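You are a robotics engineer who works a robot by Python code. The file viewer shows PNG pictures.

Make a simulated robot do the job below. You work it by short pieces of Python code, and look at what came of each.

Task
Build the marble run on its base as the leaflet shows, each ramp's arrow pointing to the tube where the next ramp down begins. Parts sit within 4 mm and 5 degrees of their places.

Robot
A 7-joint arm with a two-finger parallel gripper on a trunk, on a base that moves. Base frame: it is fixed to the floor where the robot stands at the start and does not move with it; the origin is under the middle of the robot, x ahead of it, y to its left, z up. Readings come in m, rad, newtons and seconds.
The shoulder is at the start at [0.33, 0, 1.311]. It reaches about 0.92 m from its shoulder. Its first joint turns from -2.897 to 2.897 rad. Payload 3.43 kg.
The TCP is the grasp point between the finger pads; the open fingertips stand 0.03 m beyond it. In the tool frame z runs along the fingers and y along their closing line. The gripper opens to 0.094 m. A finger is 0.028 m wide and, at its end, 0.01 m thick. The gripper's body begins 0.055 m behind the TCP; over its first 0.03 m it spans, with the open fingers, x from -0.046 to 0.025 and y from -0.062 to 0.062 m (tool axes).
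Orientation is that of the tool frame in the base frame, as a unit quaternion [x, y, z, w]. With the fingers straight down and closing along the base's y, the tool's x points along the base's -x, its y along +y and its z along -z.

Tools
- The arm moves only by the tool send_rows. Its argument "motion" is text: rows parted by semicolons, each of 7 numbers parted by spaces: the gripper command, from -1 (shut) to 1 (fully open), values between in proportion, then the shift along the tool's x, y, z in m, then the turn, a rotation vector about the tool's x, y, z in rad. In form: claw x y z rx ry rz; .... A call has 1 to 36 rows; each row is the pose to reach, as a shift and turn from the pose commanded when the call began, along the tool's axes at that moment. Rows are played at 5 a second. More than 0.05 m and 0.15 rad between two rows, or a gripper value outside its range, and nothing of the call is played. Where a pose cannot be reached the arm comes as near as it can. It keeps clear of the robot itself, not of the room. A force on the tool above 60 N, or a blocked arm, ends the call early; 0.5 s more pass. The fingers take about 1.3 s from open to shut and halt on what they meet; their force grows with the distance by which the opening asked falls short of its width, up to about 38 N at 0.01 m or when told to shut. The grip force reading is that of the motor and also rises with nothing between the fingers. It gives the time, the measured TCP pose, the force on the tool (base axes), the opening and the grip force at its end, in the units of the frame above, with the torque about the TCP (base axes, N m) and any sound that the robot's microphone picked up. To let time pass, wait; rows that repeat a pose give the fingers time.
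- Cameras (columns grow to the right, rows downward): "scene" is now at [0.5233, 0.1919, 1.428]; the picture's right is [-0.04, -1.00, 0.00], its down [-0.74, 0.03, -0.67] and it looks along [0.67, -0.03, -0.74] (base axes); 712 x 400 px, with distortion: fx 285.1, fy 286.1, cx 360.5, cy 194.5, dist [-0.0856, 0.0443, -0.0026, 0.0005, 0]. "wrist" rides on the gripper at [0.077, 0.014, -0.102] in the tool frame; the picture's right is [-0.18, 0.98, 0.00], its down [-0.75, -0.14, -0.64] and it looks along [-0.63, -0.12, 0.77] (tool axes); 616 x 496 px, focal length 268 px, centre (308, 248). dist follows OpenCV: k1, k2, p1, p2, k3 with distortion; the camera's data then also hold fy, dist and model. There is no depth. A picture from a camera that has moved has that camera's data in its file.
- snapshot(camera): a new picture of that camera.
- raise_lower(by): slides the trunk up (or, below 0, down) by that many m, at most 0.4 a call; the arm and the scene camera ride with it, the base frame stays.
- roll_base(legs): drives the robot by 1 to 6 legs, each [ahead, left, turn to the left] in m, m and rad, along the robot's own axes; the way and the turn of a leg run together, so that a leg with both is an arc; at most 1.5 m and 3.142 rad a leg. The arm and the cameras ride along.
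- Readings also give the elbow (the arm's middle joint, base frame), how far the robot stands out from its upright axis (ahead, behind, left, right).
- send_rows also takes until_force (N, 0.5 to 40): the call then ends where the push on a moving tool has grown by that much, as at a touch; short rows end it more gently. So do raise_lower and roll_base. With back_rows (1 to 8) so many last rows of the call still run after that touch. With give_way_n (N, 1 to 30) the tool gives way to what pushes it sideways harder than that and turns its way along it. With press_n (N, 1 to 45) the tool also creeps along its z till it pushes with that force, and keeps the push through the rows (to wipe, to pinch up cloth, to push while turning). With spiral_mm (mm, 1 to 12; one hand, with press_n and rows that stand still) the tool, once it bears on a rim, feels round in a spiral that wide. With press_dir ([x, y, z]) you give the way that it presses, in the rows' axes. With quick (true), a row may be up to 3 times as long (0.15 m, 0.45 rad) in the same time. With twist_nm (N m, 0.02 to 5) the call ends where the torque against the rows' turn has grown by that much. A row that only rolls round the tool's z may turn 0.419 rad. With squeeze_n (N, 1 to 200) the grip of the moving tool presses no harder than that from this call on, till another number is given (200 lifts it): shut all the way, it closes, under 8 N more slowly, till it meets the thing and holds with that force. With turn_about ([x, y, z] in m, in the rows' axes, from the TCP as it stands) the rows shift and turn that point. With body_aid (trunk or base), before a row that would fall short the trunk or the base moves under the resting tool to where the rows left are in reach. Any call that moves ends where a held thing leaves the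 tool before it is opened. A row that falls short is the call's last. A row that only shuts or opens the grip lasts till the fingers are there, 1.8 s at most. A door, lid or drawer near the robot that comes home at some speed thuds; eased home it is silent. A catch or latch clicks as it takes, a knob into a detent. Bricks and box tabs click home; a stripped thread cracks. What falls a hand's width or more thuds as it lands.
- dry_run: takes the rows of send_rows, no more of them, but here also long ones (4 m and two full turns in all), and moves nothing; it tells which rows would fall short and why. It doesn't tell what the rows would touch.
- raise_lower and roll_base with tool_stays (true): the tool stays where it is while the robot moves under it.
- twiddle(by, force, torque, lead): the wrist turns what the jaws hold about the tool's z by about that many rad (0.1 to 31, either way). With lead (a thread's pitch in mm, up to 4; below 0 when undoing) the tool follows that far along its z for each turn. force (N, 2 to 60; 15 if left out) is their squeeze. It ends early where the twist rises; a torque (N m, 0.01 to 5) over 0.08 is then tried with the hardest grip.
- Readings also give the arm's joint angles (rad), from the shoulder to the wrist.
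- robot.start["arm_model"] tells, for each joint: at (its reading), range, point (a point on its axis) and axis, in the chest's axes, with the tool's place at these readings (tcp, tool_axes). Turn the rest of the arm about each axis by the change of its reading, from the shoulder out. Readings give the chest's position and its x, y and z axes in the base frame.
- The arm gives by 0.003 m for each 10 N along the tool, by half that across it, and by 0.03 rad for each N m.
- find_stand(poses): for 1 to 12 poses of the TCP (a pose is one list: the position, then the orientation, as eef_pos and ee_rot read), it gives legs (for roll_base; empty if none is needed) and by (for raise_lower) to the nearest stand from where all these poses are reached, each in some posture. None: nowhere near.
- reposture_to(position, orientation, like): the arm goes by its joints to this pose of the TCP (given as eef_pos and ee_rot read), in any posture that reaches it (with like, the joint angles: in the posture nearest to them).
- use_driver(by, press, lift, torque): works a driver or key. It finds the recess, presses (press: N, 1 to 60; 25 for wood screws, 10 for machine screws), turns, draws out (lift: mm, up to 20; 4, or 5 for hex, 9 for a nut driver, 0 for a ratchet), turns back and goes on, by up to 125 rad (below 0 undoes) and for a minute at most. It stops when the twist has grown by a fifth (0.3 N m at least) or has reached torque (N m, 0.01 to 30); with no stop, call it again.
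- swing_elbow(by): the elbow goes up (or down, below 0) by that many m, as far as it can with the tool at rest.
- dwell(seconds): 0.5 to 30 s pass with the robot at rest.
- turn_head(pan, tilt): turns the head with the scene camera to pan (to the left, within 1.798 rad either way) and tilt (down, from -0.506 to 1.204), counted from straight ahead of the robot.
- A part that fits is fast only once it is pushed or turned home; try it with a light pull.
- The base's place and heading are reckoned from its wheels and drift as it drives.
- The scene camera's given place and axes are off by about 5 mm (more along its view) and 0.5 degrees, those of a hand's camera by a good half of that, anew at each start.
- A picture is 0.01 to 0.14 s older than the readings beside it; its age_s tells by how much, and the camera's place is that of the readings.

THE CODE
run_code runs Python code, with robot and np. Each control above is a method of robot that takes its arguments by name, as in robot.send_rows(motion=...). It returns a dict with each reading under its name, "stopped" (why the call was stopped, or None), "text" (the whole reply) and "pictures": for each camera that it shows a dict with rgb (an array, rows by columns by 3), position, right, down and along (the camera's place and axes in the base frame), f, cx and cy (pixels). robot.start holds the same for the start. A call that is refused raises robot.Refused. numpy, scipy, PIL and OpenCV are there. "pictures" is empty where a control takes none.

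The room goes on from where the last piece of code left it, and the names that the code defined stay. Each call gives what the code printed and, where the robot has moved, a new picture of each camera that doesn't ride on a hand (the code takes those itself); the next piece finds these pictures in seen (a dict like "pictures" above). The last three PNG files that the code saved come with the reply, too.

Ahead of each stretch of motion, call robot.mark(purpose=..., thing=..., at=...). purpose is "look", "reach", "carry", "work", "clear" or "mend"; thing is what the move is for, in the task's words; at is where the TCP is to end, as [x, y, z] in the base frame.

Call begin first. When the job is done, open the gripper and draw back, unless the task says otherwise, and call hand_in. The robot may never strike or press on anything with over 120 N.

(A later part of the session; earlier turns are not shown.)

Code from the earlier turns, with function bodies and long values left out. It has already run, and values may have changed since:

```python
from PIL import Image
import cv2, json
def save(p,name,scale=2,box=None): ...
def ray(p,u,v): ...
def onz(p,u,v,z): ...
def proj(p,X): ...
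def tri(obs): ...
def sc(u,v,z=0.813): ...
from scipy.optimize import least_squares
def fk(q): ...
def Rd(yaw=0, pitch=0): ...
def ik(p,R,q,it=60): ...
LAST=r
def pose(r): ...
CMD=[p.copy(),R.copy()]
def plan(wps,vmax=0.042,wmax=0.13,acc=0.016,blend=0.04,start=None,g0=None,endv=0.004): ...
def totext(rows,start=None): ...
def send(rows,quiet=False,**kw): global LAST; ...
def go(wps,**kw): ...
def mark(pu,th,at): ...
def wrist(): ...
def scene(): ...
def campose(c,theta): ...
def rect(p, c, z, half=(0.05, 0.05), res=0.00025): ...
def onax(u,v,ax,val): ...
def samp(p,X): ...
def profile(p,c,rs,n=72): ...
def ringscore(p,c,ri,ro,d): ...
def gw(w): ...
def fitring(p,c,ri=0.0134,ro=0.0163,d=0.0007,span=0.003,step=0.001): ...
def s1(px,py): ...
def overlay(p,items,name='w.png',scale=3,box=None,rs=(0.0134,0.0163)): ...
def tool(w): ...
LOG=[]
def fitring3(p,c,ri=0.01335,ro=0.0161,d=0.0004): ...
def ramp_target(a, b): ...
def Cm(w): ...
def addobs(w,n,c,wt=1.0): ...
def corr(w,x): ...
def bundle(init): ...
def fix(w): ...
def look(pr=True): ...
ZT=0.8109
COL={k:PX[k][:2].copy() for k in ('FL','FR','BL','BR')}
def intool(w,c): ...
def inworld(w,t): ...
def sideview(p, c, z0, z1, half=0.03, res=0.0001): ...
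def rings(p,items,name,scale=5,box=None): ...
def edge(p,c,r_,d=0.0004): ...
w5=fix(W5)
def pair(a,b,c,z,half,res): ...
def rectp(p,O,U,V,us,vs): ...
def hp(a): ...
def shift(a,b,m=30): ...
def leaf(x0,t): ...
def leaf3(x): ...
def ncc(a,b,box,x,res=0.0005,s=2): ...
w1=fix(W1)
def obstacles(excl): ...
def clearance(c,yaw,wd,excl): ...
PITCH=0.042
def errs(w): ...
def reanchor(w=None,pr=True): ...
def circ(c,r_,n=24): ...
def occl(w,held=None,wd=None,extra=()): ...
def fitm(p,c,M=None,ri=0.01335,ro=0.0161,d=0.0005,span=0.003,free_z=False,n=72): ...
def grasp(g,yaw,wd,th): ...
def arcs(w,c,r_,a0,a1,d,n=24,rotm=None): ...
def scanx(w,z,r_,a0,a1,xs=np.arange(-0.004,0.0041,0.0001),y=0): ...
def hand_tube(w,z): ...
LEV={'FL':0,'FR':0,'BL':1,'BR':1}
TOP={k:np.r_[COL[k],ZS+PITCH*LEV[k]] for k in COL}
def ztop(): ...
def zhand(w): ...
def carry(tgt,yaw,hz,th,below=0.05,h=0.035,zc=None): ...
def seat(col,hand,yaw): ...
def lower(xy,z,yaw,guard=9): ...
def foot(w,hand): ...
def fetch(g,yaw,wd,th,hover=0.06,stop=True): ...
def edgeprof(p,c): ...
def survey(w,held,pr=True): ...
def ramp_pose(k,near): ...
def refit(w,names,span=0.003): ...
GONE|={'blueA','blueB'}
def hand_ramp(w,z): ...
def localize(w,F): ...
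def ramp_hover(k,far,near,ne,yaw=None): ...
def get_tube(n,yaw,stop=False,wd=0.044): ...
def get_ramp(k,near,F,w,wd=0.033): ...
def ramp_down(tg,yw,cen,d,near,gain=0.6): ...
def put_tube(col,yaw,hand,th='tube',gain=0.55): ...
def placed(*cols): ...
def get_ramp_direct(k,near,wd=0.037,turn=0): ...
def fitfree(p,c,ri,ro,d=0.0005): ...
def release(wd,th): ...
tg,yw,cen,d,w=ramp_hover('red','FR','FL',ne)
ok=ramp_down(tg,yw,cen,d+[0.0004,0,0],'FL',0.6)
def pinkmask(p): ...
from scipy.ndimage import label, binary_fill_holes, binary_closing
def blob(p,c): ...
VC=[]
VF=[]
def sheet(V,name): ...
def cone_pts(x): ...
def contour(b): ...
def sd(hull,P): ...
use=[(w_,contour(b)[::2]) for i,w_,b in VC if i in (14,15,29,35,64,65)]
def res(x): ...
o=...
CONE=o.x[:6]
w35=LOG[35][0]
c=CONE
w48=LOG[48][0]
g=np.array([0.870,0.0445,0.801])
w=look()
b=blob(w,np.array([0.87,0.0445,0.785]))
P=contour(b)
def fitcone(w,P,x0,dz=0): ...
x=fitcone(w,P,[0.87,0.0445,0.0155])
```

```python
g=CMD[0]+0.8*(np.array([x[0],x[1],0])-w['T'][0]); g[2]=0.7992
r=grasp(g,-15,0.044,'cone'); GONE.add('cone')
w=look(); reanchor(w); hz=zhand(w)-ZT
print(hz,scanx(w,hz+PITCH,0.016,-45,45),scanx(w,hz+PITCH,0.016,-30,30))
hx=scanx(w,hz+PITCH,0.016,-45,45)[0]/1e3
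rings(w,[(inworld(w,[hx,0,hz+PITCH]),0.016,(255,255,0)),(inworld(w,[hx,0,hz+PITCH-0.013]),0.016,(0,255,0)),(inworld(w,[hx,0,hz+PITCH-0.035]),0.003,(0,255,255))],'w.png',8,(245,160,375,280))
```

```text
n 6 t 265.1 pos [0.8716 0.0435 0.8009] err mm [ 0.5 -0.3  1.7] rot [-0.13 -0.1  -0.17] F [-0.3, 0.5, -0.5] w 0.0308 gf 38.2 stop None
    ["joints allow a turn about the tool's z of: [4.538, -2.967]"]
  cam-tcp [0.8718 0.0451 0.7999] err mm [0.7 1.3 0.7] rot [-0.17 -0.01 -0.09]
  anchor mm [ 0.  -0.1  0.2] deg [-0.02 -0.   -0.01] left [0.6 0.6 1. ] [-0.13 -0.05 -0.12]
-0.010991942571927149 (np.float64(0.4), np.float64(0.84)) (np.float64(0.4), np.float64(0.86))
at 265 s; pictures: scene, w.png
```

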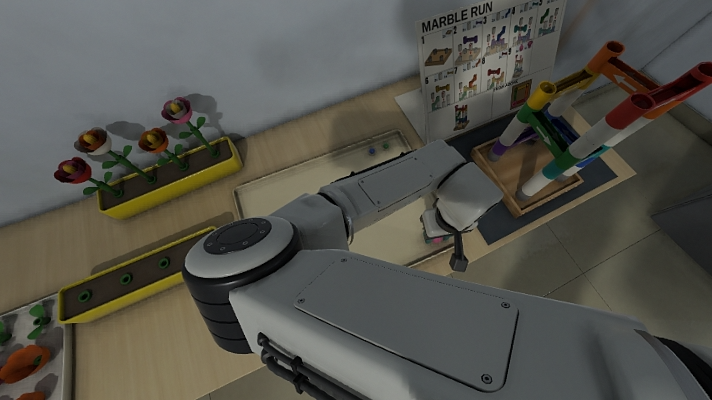

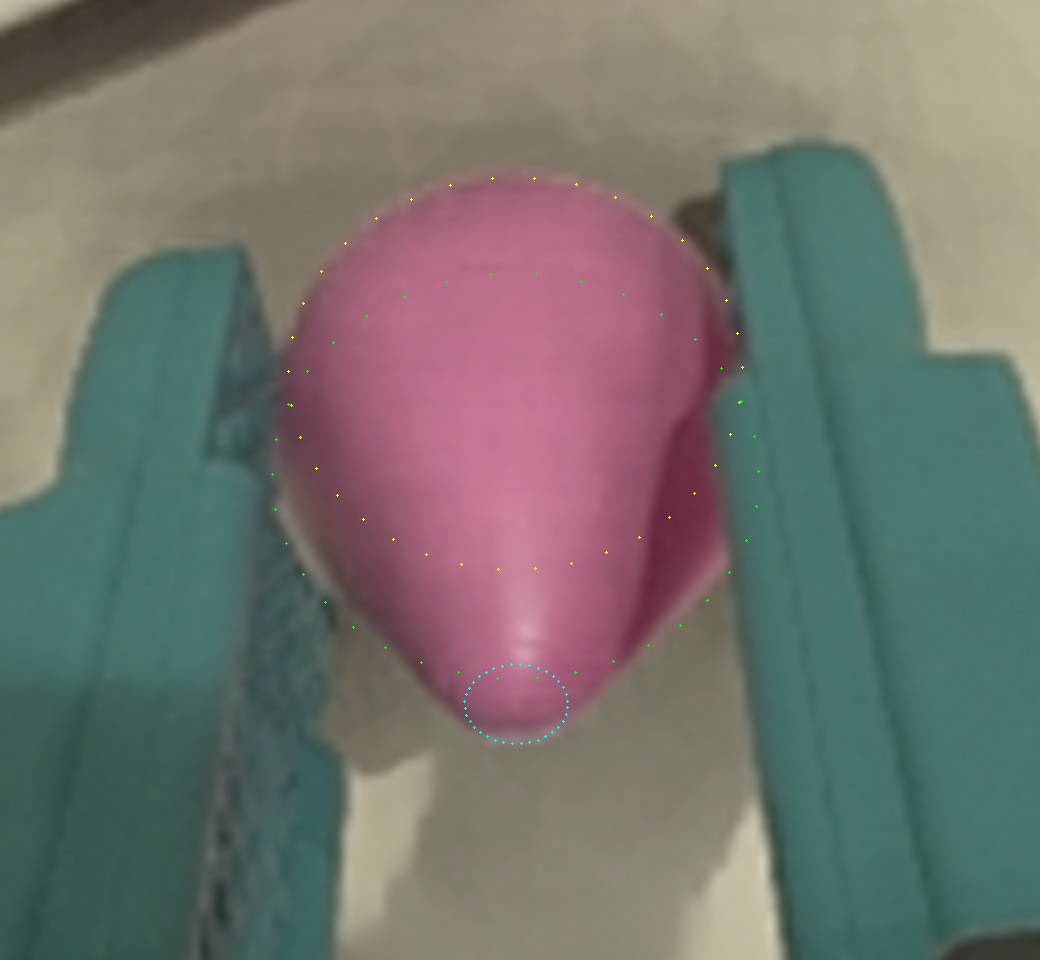

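```python
hand=np.array([0.0005,0,hz]); tg=seat('FR',hand,-15)
r=carry(tg,-15,hz,'cone'); assert r['width']>0.028 and not r['stopped']
w=look(); reanchor(w); print(scanx(w,hz+PITCH,0.016,-45,45),LAST['joint angles'])
held=[(hand,0.0162,hz+0.029,hz+PITCH),(hand,0.013,hz+0.01,hz+0.05)]
F=survey(w,held); d=F['FR'][0]-foot(w,hand); print(d*1e3)
overlay(w,[f[0] for f in F.values()],'a.png',scale=2.5,box=(0,0,616,330))
```

```text
n 19 t 269.3 pos [ 0.8652 -0.3152  1.1794] err mm [1.  0.9 2. ] rot [-0.13 -0.1  -0.17] F [0.5, 0.6, 0.0] w 0.0307 gf 37.7 stop None
    ["joints allow a turn about the tool's z of: [4.538, -1.396]"]
  cam-tcp [ 0.8638 -0.3169  1.1779] err mm [-0.4 -0.8  0.5] rot [-0.18 -0.04 -0.23]
  anchor mm [-0.   0.   0.2] deg [ 0.   -0.    0.01] left [0.3 0.1 1. ] [-0.15 -0.07 -0.21]
(np.float64(1.1), np.float64(5.27)) [0.208, 1.679, 1.484, 1.623, -1.682, -1.648, -1.569]
    FL [ 0.2 -1.4  0. ] 4.07 1.0
    FR [-0.1 -1.4  0. ] 2.97 0.6
    BL [-0.2 -1.9  0. ] 3.15 1.0
[  0.2822  -0.4945 -39.4547]
at 269 s; pictures: scene, a.png
```

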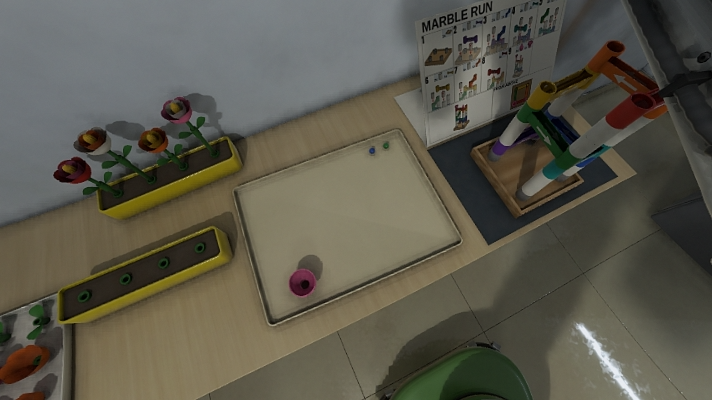

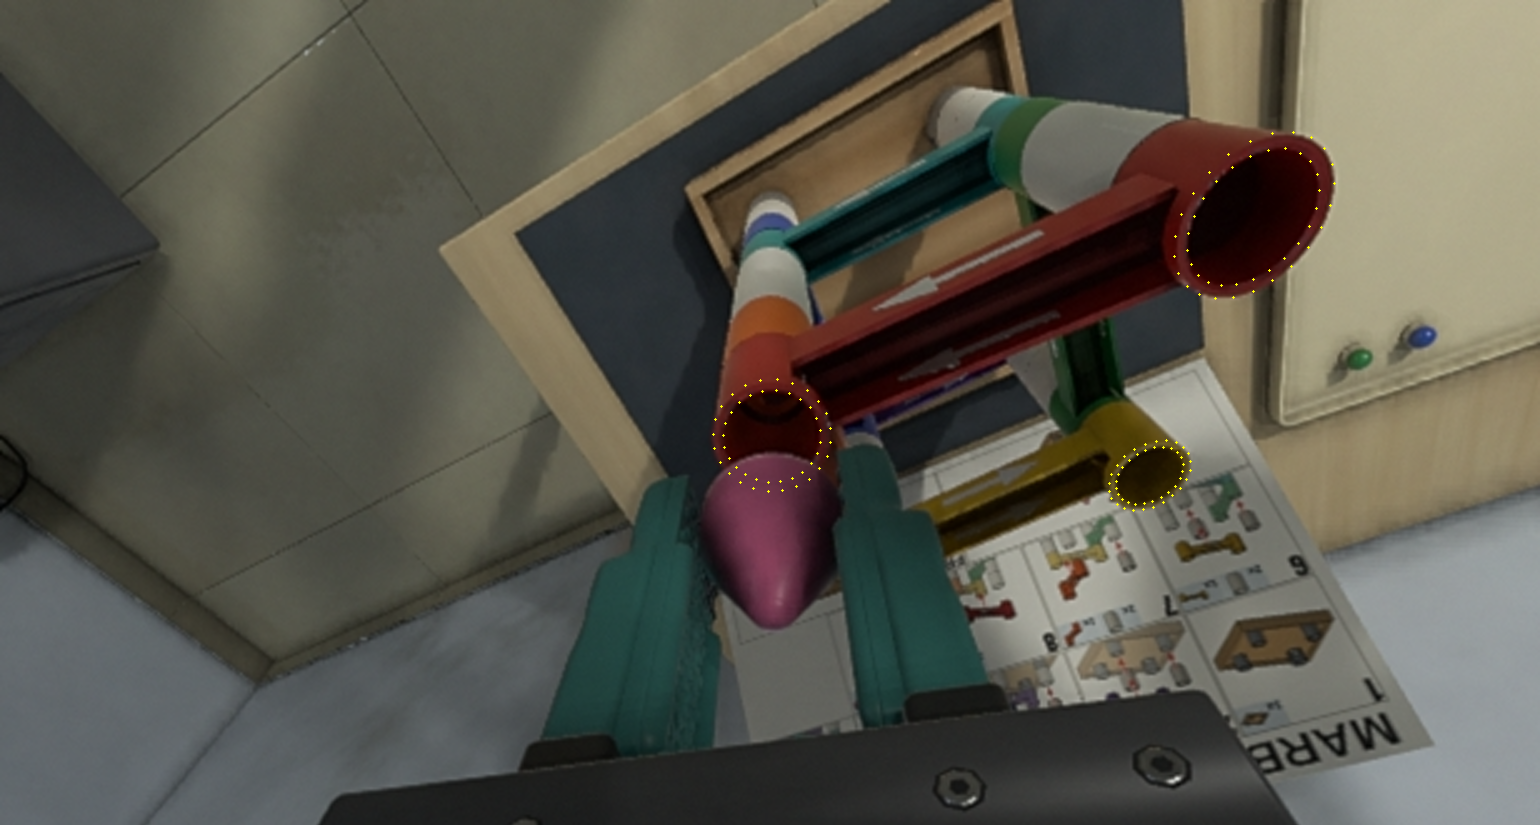

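```python
hand[0]=0.0009
r=lower(CMD[0][:2]+[0.0006,-0.0003],tg[2]-0.0013,-15)
w=look(); print((inworld(w,hand)-TOP['FR'])*1e3,scanx(w,hz+PITCH,0.016,-45,45)); save(w,'w.png',2,(0,0,616,330))
```

```text
n 14 t 272.7 pos [ 0.8652 -0.3154  1.1371] err mm [0.4 1.  4. ] rot [-0.13 -0.1  -0.17] F [0.0, 0.7, 0.6] w 0.0307 gf 38.3 stop stopped in row 14: the force on the tool changed by as much as was asked; the commanded pose now lies on the row's line, as far along as the tool got
    ["joints allow a turn about the tool's z of: [4.538, -1.396]", "stopped in row 14: the force on the tool changed by as much as was asked; the commanded pose now lies on the row's line, as far along as the tool got"]
  cam-tcp [ 0.8662 -0.3172  1.138 ] err mm [ 1.4 -0.8  0.9] rot [-0.12 -0.05 -0.11]
[ 1.5752 -0.9281 45.6228] (np.float64(0.9), np.float64(5.18))
at 273 s; pictures: scene, w.png
```

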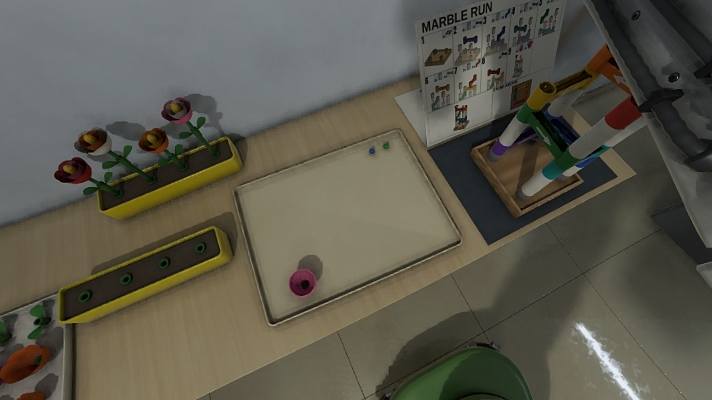

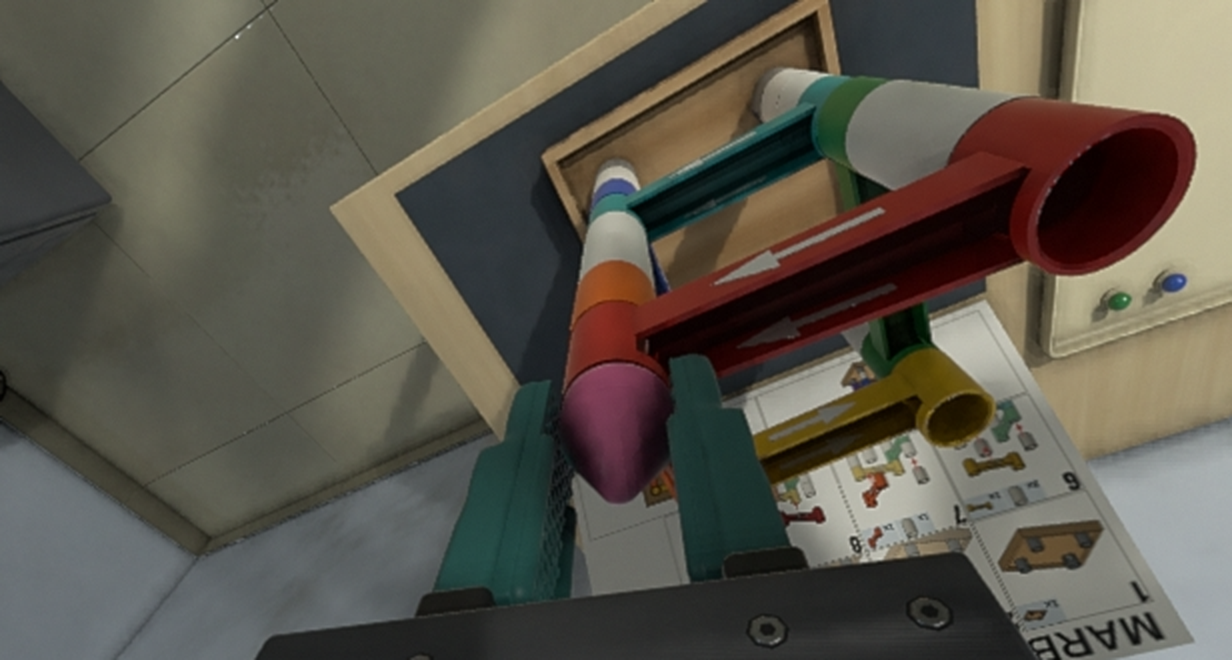

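```python
p,R=w['T']; cc=inworld(w,[hand[0],0,hz+PITCH])
for z in (1.1035,1.105,1.1065):
    c,s_,v=fitm(w,np.r_[COL['FL'],z],occl(w),span=0.004); print(z,round(np.linalg.norm(c[:2]-cc[:2])*1e3,1),'gap',round((cc[2]-z)*1e3,1),round(s_,2))
mark('carry','cone',CMD[0]-[0,0,0.002])
c=CMD[0].copy(); r=send([(c-[0,0,0.001],CMD[1],-1),(c-[0,0,0.0018],CMD[1],-1),(c-[0,0,0.0018],CMD[1],-1),(c-[0,0,0.0018],CMD[1],-1)])
w=look(); cc=inworld(w,[hand[0],0,hz+PITCH])
for z in (1.1035,1.105,1.1065):
    c,s_,v=fitm(w,np.r_[COL['FL'],z],occl(w),span=0.004); print(z,round(np.linalg.norm(c[:2]-cc[:2])*1e3,1),'gap',round((cc[2]-z)*1e3,1),round(s_,2))
```

```text
1.1035 120.9 gap 3.5 4.43
1.105 119.9 gap 2.0 4.45
1.1065 118.8 gap 0.5 4.27
n 4 t 273.6 pos [ 0.8658 -0.3162  1.1379] err mm [1.  0.2 2.6] rot [-0.01 -0.11 -0.17] F [0.8, -0.2, 5.3] w 0.0307 gf 38.4 stop None
    ['mean force: [0.31, -0.58, 6.07]', "joints allow a turn about the tool's z of: [4.538, -1.396]"]
  cam-tcp [ 0.8656 -0.3159  1.1368] err mm [0.8 0.5 1.5] rot [-0.11 -0.11 -0.1 ]
1.1035 120.2 gap 2.3 4.35
1.105 119.1 gap 0.8 4.25
1.1065 118.0 gap -0.7 4.01
at 274 s; pictures: scene
```

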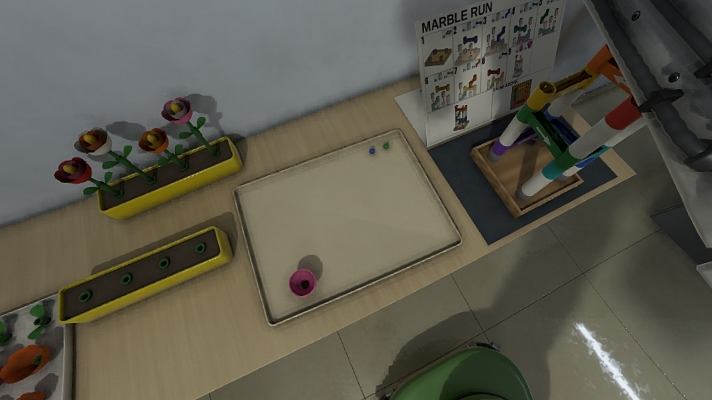

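```python
mark('clear','cone',CMD[0]+[0,0,0.06])
c=CMD[0]+[0,0,0.0017]; r=send([(c,CMD[1],-1),(c,CMD[1],gw(0.05))])
CMD[0]=np.r_[CMD[0][:2],0.5*(CMD[0][2]+r['eef_pos'][2])]
w=look(); save(w,'a.png',2,(0,0,616,330)); WC=w
placed('FR')
ZF=0.8057; g=np.array([0.8977,0.353,0.814])
r=fetch(g,-15,0.070,'funnel',stop=False); GONE.add('funnel')
w=look(); reanchor(w); hz=zhand(w)-ZT; zr=zhand(w)-ZF
c,s_,v=fitm(w,inworld(w,[0,0,zr]),occl(w),ri=0.0257,ro=0.028,span=0.003); print(intool(w,c),s_,v,hz)
rings(w,[(c,0.028,(255,255,0)),(c,0.0257,(0,255,0))],'w.png',5,(200,130,420,310))
save(scene(),'s.png',5,(470,20,712,230))
```

```text
n 2 t 274.5 pos [ 0.8642 -0.3163  1.1384] err mm [-0.6  0.1  1.4] rot [-0.01 -0.11 -0.06] F [-0.1, -0.5, 6.1] w 0.0493 gf 0.1 stop None
    ["joints allow a turn about the tool's z of: [4.538, -1.396]"]
  cam-tcp [ 0.8647 -0.3168  1.1385] err mm [-0.1 -0.4  0.8] rot [-0.02 -0.13 -0.17]
n 26 t 281.2 pos [0.8995 0.3512 0.8125] err mm [ 1.8 -1.8 -1.5] rot [-0.13 -0.1  -0.06] F [0.8, 1.0, 1.5] w 0.0539 gf 37.9 stop None
    ["joints allow a turn about the tool's z of: [2.618, -5.236]"]
  cam-tcp [0.8992 0.3523 0.8098] err mm [ 1.5 -0.7 -4.2] rot [-0.02 -0.03 -0.14]
  anchor mm [ 0.1 -0.  -0.3] deg [-0.03 -0.02 -0.01] left [ 1.4 -1.2 -2.4] [-0.04 -0.04 -0.09]
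[0.0006 0.0001 0.0066] 2.9522069951423626 0.6111111111111112 0.001449559873015982
at 281 s; pictures: scene, a.png, w.png, s.png
```

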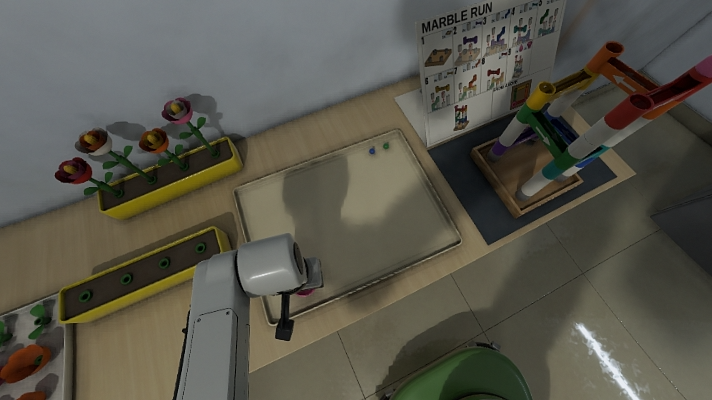

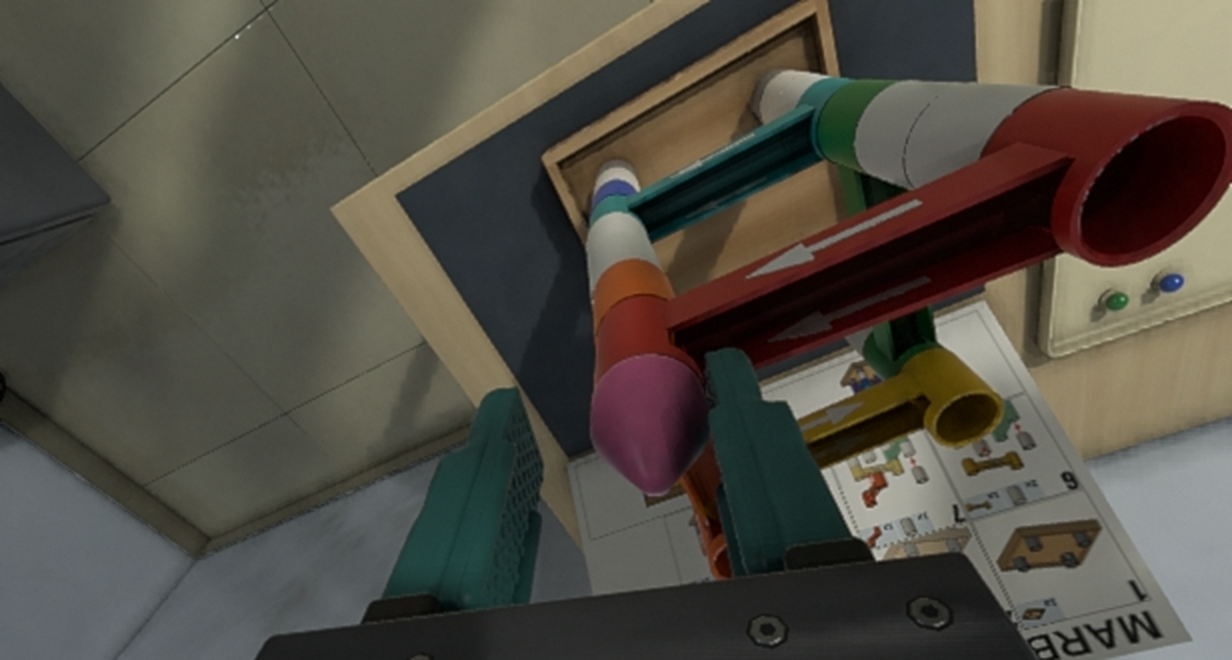

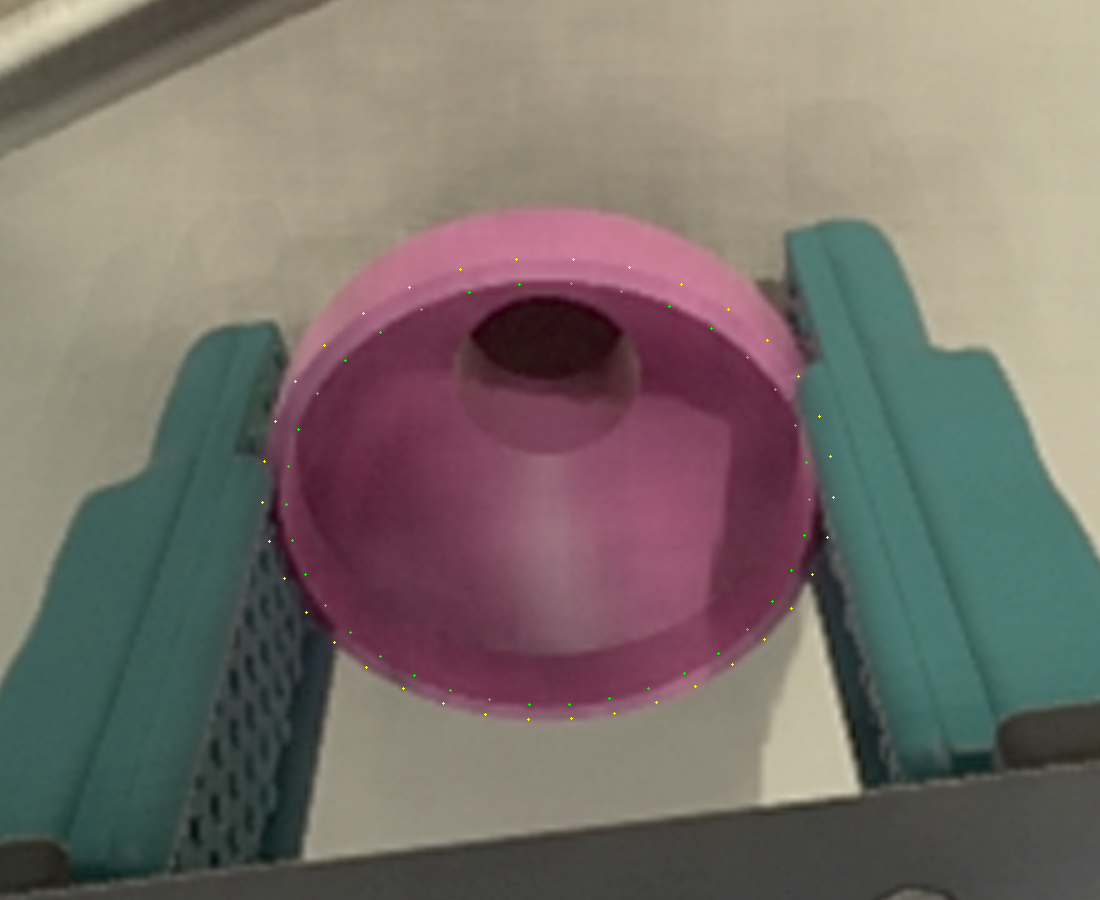

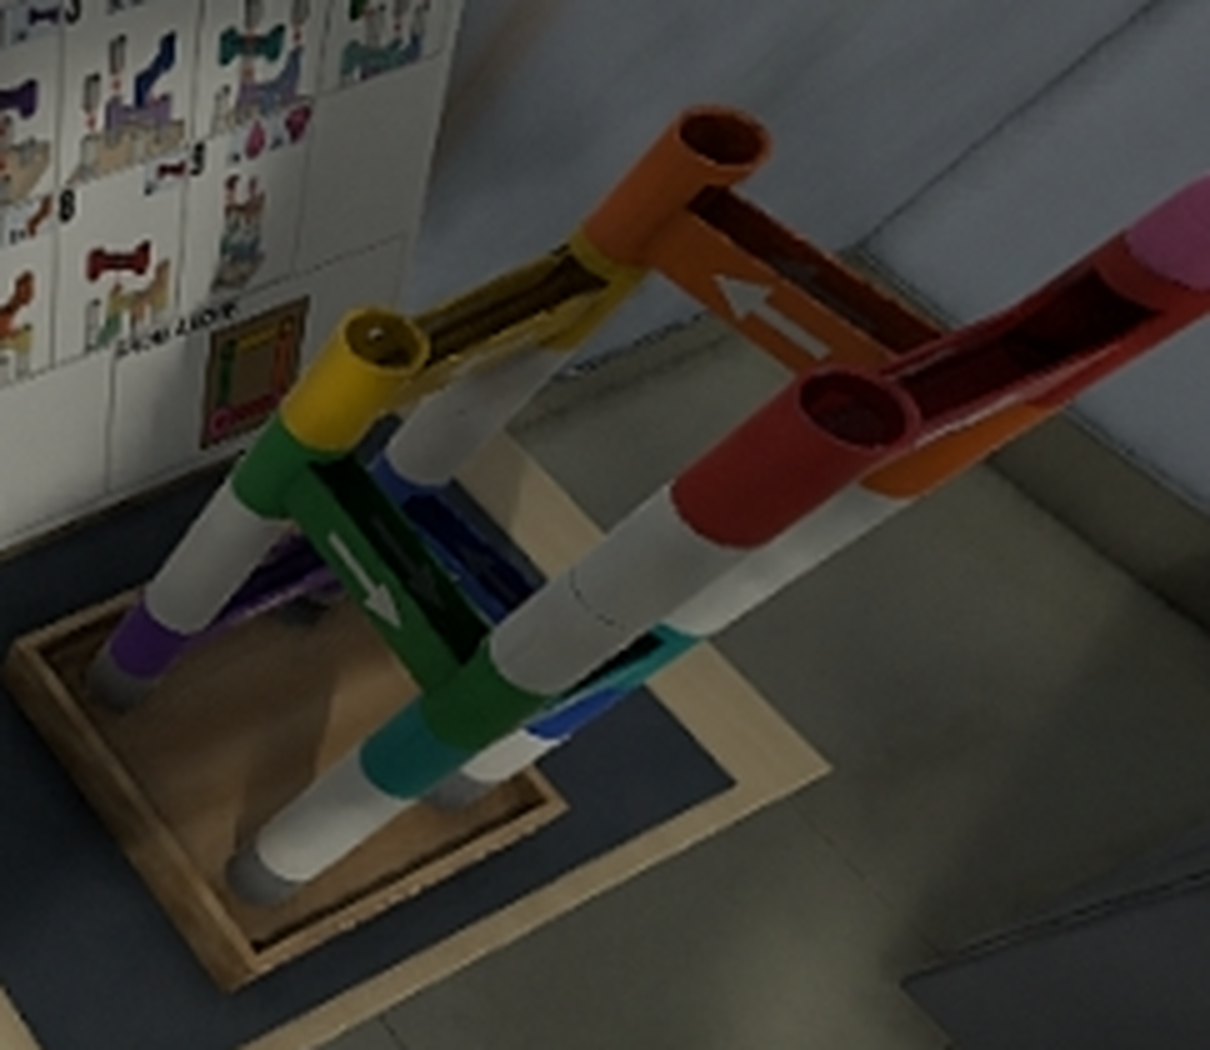

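```python
hand=np.array([0.0006,0,hz]); tg=seat('FL',hand,-15)
r=carry(tg,-15,hz,'funnel',zc=1.105); assert r['width']>0.05 and not r['stopped']
w=look(); reanchor(w); WFH=w
c,s_,v=fitm(w,inworld(w,[0,0,zr]),occl(w),ri=0.0252,ro=0.0275,span=0.003); print(intool(w,c),s_,v)
held=[(hand,0.028,zr,zr+0.009),(hand,0.0162,zr,hz+PITCH),(hand,0.013,zr,hz+0.05)]
sv=TOP['FR'].copy(); TOP['FR']=TOP['FR']-[0,0,0.0417]
F=survey(w,held); TOP['FR']=sv
d=F['FL'][0]-foot(w,hand); print(d*1e3)
overlay(w,[f[0] for f in F.values()],'a.png',scale=2.5,box=(0,0,616,330))
```

```text
n 21 t 285.8 pos [ 0.8655 -0.1968  1.1889] err mm [ 1.7 -0.6 -0.9] rot [-0.13 -0.1  -0.17] F [-0.2, 0.8, 0.3] w 0.0539 gf 37.5 stop None
    ["joints allow a turn about the tool's z of: [4.538, -1.396]"]
  cam-tcp [ 0.8657 -0.1967  1.1877] err mm [ 1.8 -0.5 -2.1] rot [ 0.02 -0.11 -0.14]
  anchor mm [ 0.2 -0.1 -0.1] deg [ 0.01  0.01 -0.01] left [ 1.5 -0.4 -1.4] [-0.07 -0.12 -0.15]
[-0.0007 -0.0001  0.0067] 2.5990868970244483 0.625
    FL [ 2.  -0.9  0. ] 3.15 0.61
    FR [1.4 0.6 0. ] 1.49 1.0
    BR [ 2.5 -0.9  0. ] 2.67 0.43
[  0.0828  -0.3852 -36.8793]
at 286 s; pictures: scene, a.png
```

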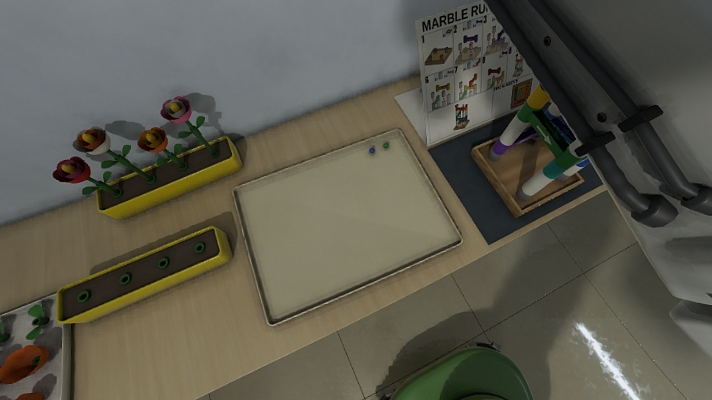

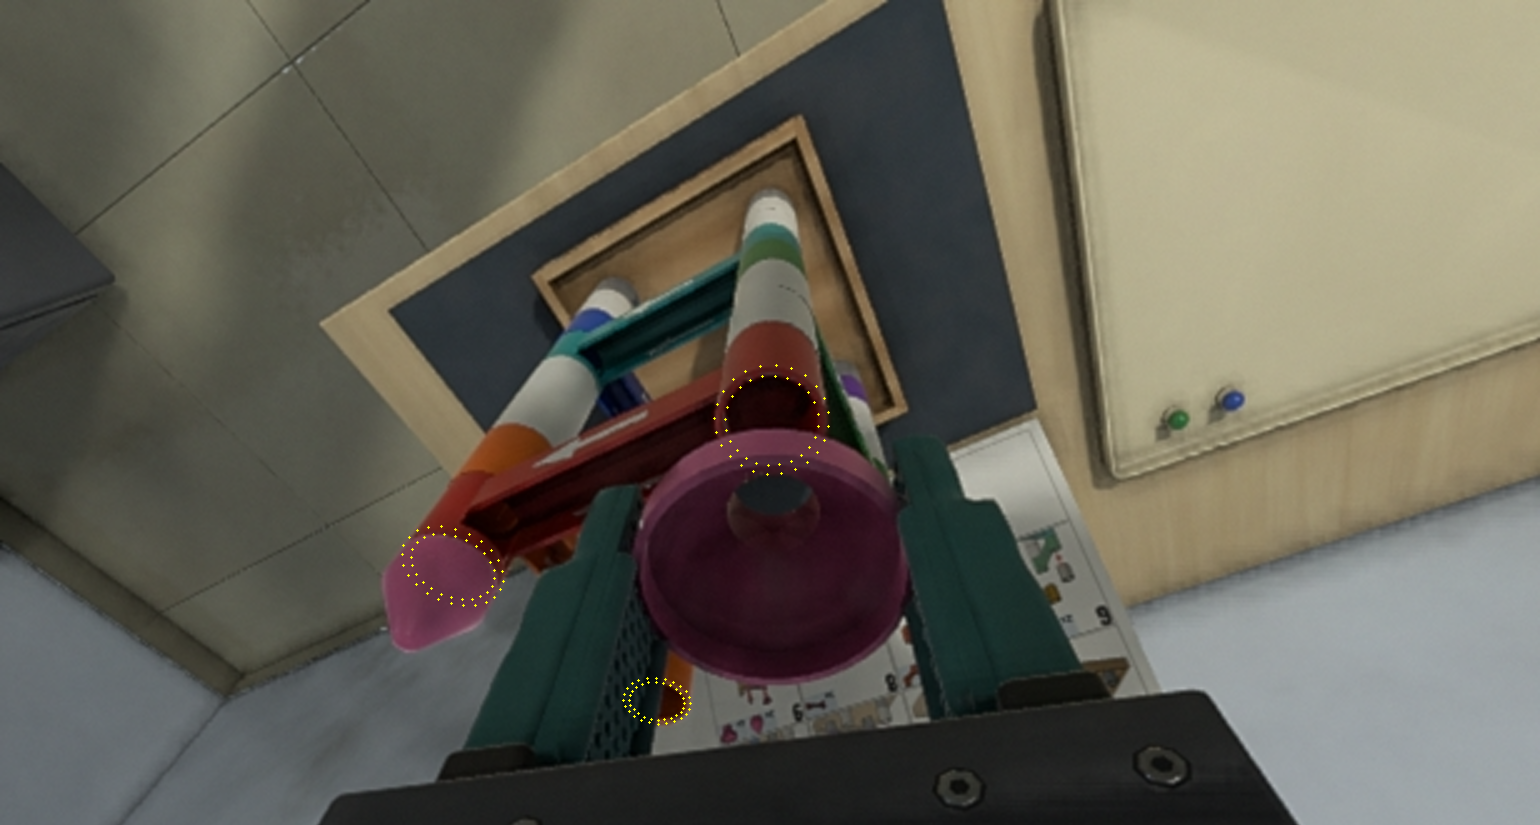

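```python
def radial(p,c,a0,a1,rs):
    a=np.radians(np.linspace(a0,a1,15)); D=np.stack([np.cos(a),np.sin(a),0*a],1)@p['T'][1].T
    g=np.array([np.linalg.norm(samp(p,c+(r_-0.0003)*D)-samp(p,c+(r_+0.0003)*D),axis=1).mean() for r_ in rs])
    pk=[i for i in range(1,len(rs)-1) if g[i]>g[i-1] and g[i]>=g[i+1] and g[i]>0.45]
    return [(round(float(rs[i])*1e3,1),round(float(g[i]),1)) for i in pk]
rs=np.arange(0.022,0.031,0.0001)
w54=LOG[54][0]; c54=fitm(w54,[0.897,0.3528,0.8057],np.zeros((496,616),np.uint8),ri=0.0252,ro=0.0275)[0]
for a in (90,180,270): print('tray',a,radial(w54,c54,a-20,a+20,rs))
wg=LOG[-2][0]
for p_ in (wg,w):
    for z in (0.004,0.0066):
        c=inworld(p_,[0.001,0,z]); print(z,[(a,radial(p_,c,a-15,a+15,rs)) for a in (0,180,60,270)])
```

```text
tray 90 [(26.1, 1.9), (28.2, 4.1)]
tray 180 [(25.4, 2.5), (27.6, 1.6)]
tray 270 [(22.5, 0.6), (25.4, 5.3), (27.7, 5.8), (29.2, 0.6), (29.5, 0.7), (29.9, 0.7)]
0.004 [(0, [(25.1, 1.9), (26.8, 3.6), (28.8, 0.8)]), (180, [(23.9, 1.3), (25.9, 1.0)]), (60, [(26.4, 3.2), (28.6, 0.7), (29.9, 0.8)]), (270, [(25.3, 2.0), (26.8, 1.4), (28.1, 0.6), (28.7, 0.7), (29.3, 0.5), (29.8, 0.5), (30.3, 0.5)])]
0.0066 [(0, [(23.8, 1.9), (25.5, 3.7), (27.5, 0.8)]), (180, [(26.4, 1.3), (28.5, 0.9)]), (60, [(25.8, 3.4), (26.9, 0.5), (27.8, 0.7), (30.3, 1.5)]), (270, [(23.4, 0.5), (26.2, 2.6), (27.3, 1.5), (29.6, 0.5)])]
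0.004 [(0, [(25.0, 0.7), (26.7, 1.6), (28.7, 1.6)]), (180, [(23.9, 2.2), (25.9, 1.4)]), (60, [(26.5, 1.0), (28.5, 0.6), (30.7, 0.7)]), (270, [(25.3, 2.1), (26.7, 1.5), (28.1, 0.6), (28.7, 0.7), (30.4, 0.5)])]
0.0066 [(0, [(22.8, 0.5), (23.6, 0.7), (25.5, 1.6), (27.5, 1.6)]), (180, [(26.4, 2.2), (28.5, 1.4)]), (60, [(25.8, 0.9), (27.6, 0.8), (30.2, 0.8)]), (270, [(23.3, 0.5), (24.9, 0.5), (26.2, 2.4), (27.3, 1.6), (28.9, 0.5), (29.6, 0.5)])]
at 286 s; pictures: none, as the robot has not moved
```

```python
r=lower(CMD[0][:2]+[0.0009,-0.0005],tg[2]-0.0006,-15)
w=look(); print((inworld(w,hand)-TOP['FL'])*1e3)
c,s_,v=fitm(w,inworld(w,[0,0,zr]),occl(w),ri=0.0257,ro=0.0279,span=0.002); print(intool(w,c),s_)
save(w,'w.png',2.5,(0,0,616,330))
```

```text
n 14 t 288.8 pos [ 0.8667 -0.196   1.1474] err mm [1.8 0.8 1.2] rot [-0.13 -0.1  -0.06] F [-0.1, -0.6, 3.7] w 0.0539 gf 38.0 stop None
    ["joints allow a turn about the tool's z of: [4.538, -1.396]"]
  cam-tcp [ 0.8663 -0.1966  1.1459] err mm [ 1.3  0.2 -0.4] rot [-0.08 -0.1  -0.11]
[ 2.4244 -0.443  41.0226]
[ 0.0005 -0.      0.0066] 2.935535771707584
at 289 s; pictures: scene, w.png
```

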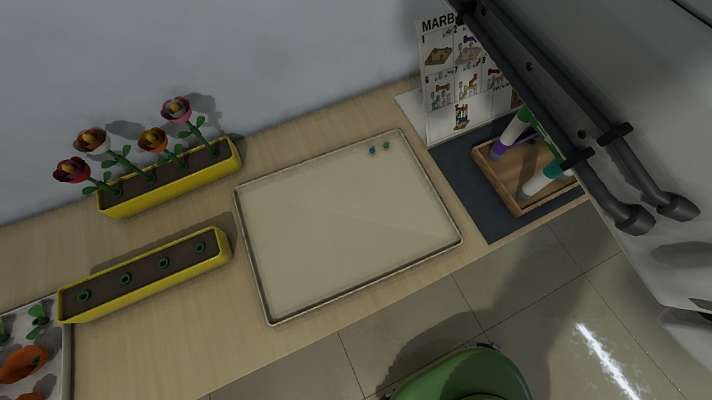

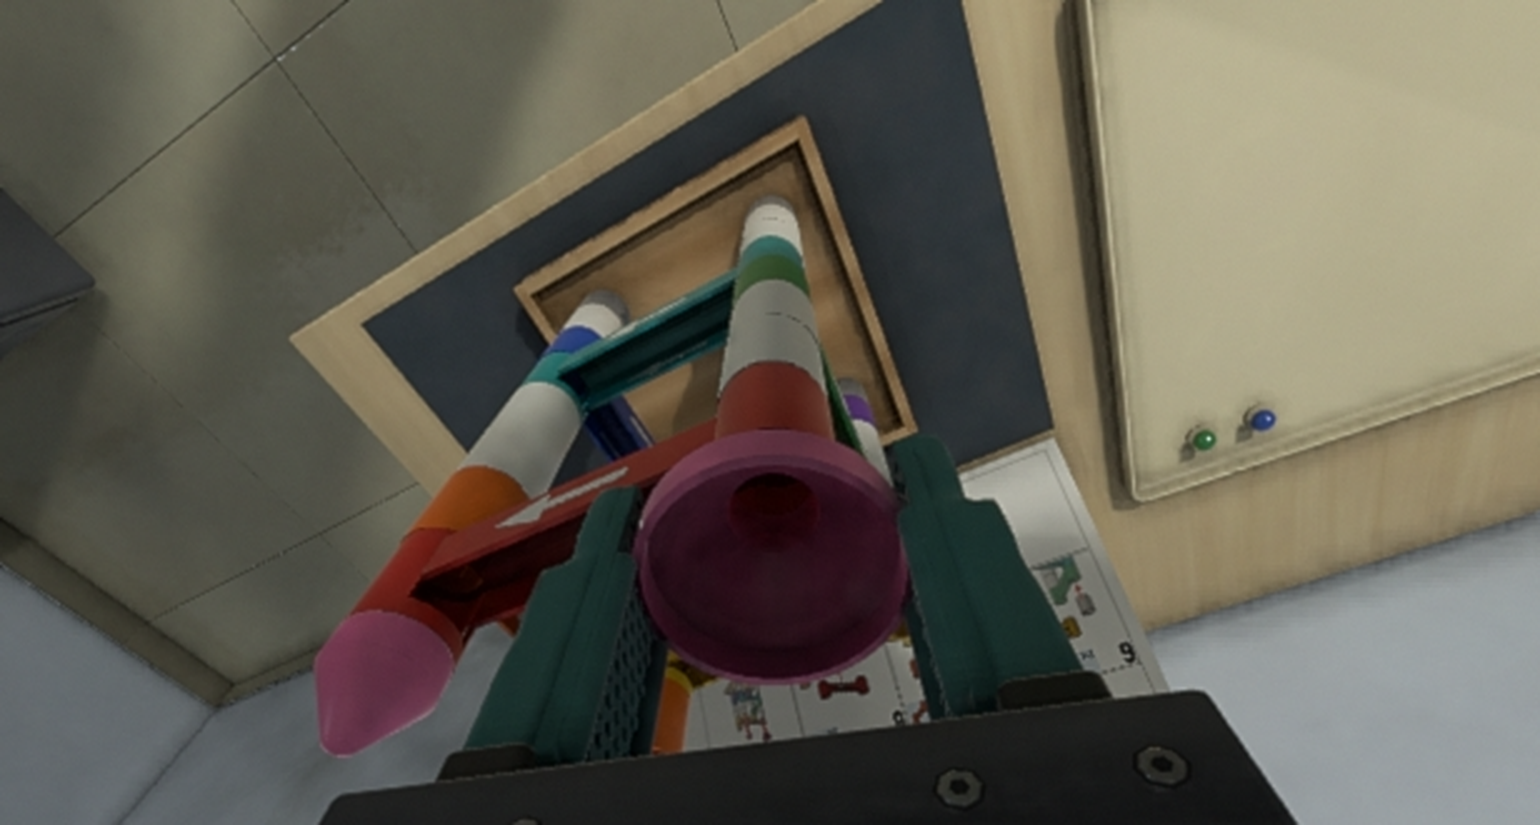

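```python
WFS=w
def edge_at(p,axis,val,along,z,rng=0.004):
    ts=np.arange(-rng,rng,0.0001); al=np.linspace(along[0],along[1],40); out=[]
    def pts(v): return np.stack([np.full(40,v),al,np.full(40,z)],1) if axis==0 else np.stack([al,np.full(40,v),np.full(40,z)],1)
    g=np.array([np.linalg.norm((samp(p,pts(val+t-0.0006))-samp(p,pts(val+t+0.0006))).mean(0)) for t in ts]); return round(float(val+ts[g.argmax()])*1e3,1),round(float(g.max()),1)
refs={'w1':w1,'w5':w5,'FLhov1':LOG[19][0],'FLhov2':LOG[29][0],'FRhov4':LOG[49][0],'cone':LOG[-6][0],'fun_hov':WFH,'now':WFS}
for n,p_ in refs.items():
    print(n,p_['position'].round(3),'front',edge_at(p_,0,0.8225,(-0.30,-0.24),0.790),'left',edge_at(p_,1,-0.155,(0.84,0.92),0.790),'right',edge_at(p_,1,-0.357,(0.826,0.845),0.790),'back',edge_at(p_,0,1.0245,(-0.175,-0.160),0.790))
Image.fromarray(np.hstack([rect(p_,(0.92,-0.255),0.790,(0.125,0.125),0.0004) for p_ in (w1,WFS)])).save('a.png')
```

```text
w1 [ 0.854 -0.147  1.214] front (823.3, 5.7) left (-155.4, 3.8) right (-357.0, 3.5) back (1024.1, 3.2)
w5 [ 0.998 -0.175  0.984] front (823.3, 0.4) left (-155.8, 7.5) right (-357.3, 2.7) back (1023.6, 9.4)
FLhov1 [ 0.789 -0.164  0.995] front (818.7, 3.8) left (-157.5, 5.7) right (-357.0, 3.0) back (1022.3, 0.4)
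FLhov2 [ 0.781 -0.181  1.043] front (819.8, 3.7) left (-155.6, 4.2) right (-356.5, 4.0) back (1028.4, 0.1)
FRhov4 [ 0.784 -0.301  1.123] front (819.8, 3.5) left (-156.3, 1.5) right (-357.0, 5.3) back (1020.7, 0.2)
cone [ 0.793 -0.283  1.238] front (822.0, 3.4) left (-157.4, 1.4) right (-358.7, 3.9) back (1022.3, 1.8)
fun_hov [ 0.793 -0.162  1.287] front (823.4, 3.1) left (-156.7, 3.0) right (-358.0, 2.5) back (1026.0, 2.3)
now [ 0.793 -0.162  1.245] front (822.0, 3.1) left (-156.4, 3.2) right (-357.2, 2.7) back (1024.2, 2.2)
at 289 s; pictures: a.png
```

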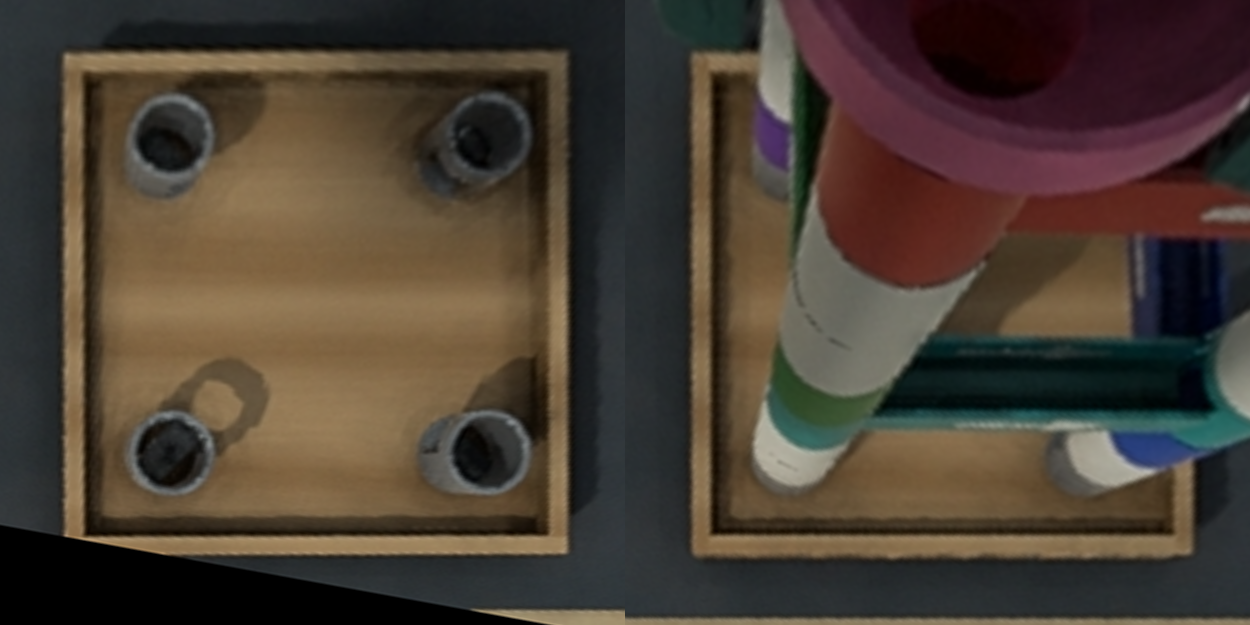

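```python
end=np.array([0.78,-0.25,1.26])
p=CMD[0].copy(); rows=plan([(p+[0,0,0.10],CMD[1],1.0),(end,Rd(-10),1.0)],blend=0.035,g0=1.0,vmax=0.035,acc=0.012)
txt=robot.dry_run(motion=totext(rows))['text']; print(txt); assert 'every row' in txt
mark('clear','funnel',end)
r=send([(CMD[0],CMD[1],1.0)]); assert r['width']>0.08 and abs(r['contact_force'][2])<2.5
r=send(rows)
w=look(); WE=w; save(w,'w.png',2.5,(0,0,616,330)); save(w,'a.png',6,(220,90,420,310))
```

```text
every row is in reach
n 1 t 290.0 pos [ 0.8662 -0.1969  1.1458] err mm [ 1.3 -0.1 -0.4] rot [-0.13 -0.1  -0.06] F [0.1, -0.4, 0.5] w 0.0934 gf 0.1 stop None
    ['mean force: [-0.05, 0.04, 1.37]', "joints allow a turn about the tool's z of: [4.538, -1.396]"]
n 9 t 292.1 pos [ 0.7814 -0.2488  1.2604] err mm [1.4 1.2 0.4] rot [-0.02 -0.23 -0.44] F [0.1, 0.5, 0.2] w 0.0934 gf 0.1 stop None
    ["joints allow a turn about the tool's z of: [4.887, -1.047]"]
  cam-tcp [ 0.781  -0.2484  1.2591] err mm [ 1.   1.6 -0.9] rot [ 0.1  -0.37 -0.33]
at 292 s; pictures: scene, w.png, a.png
```

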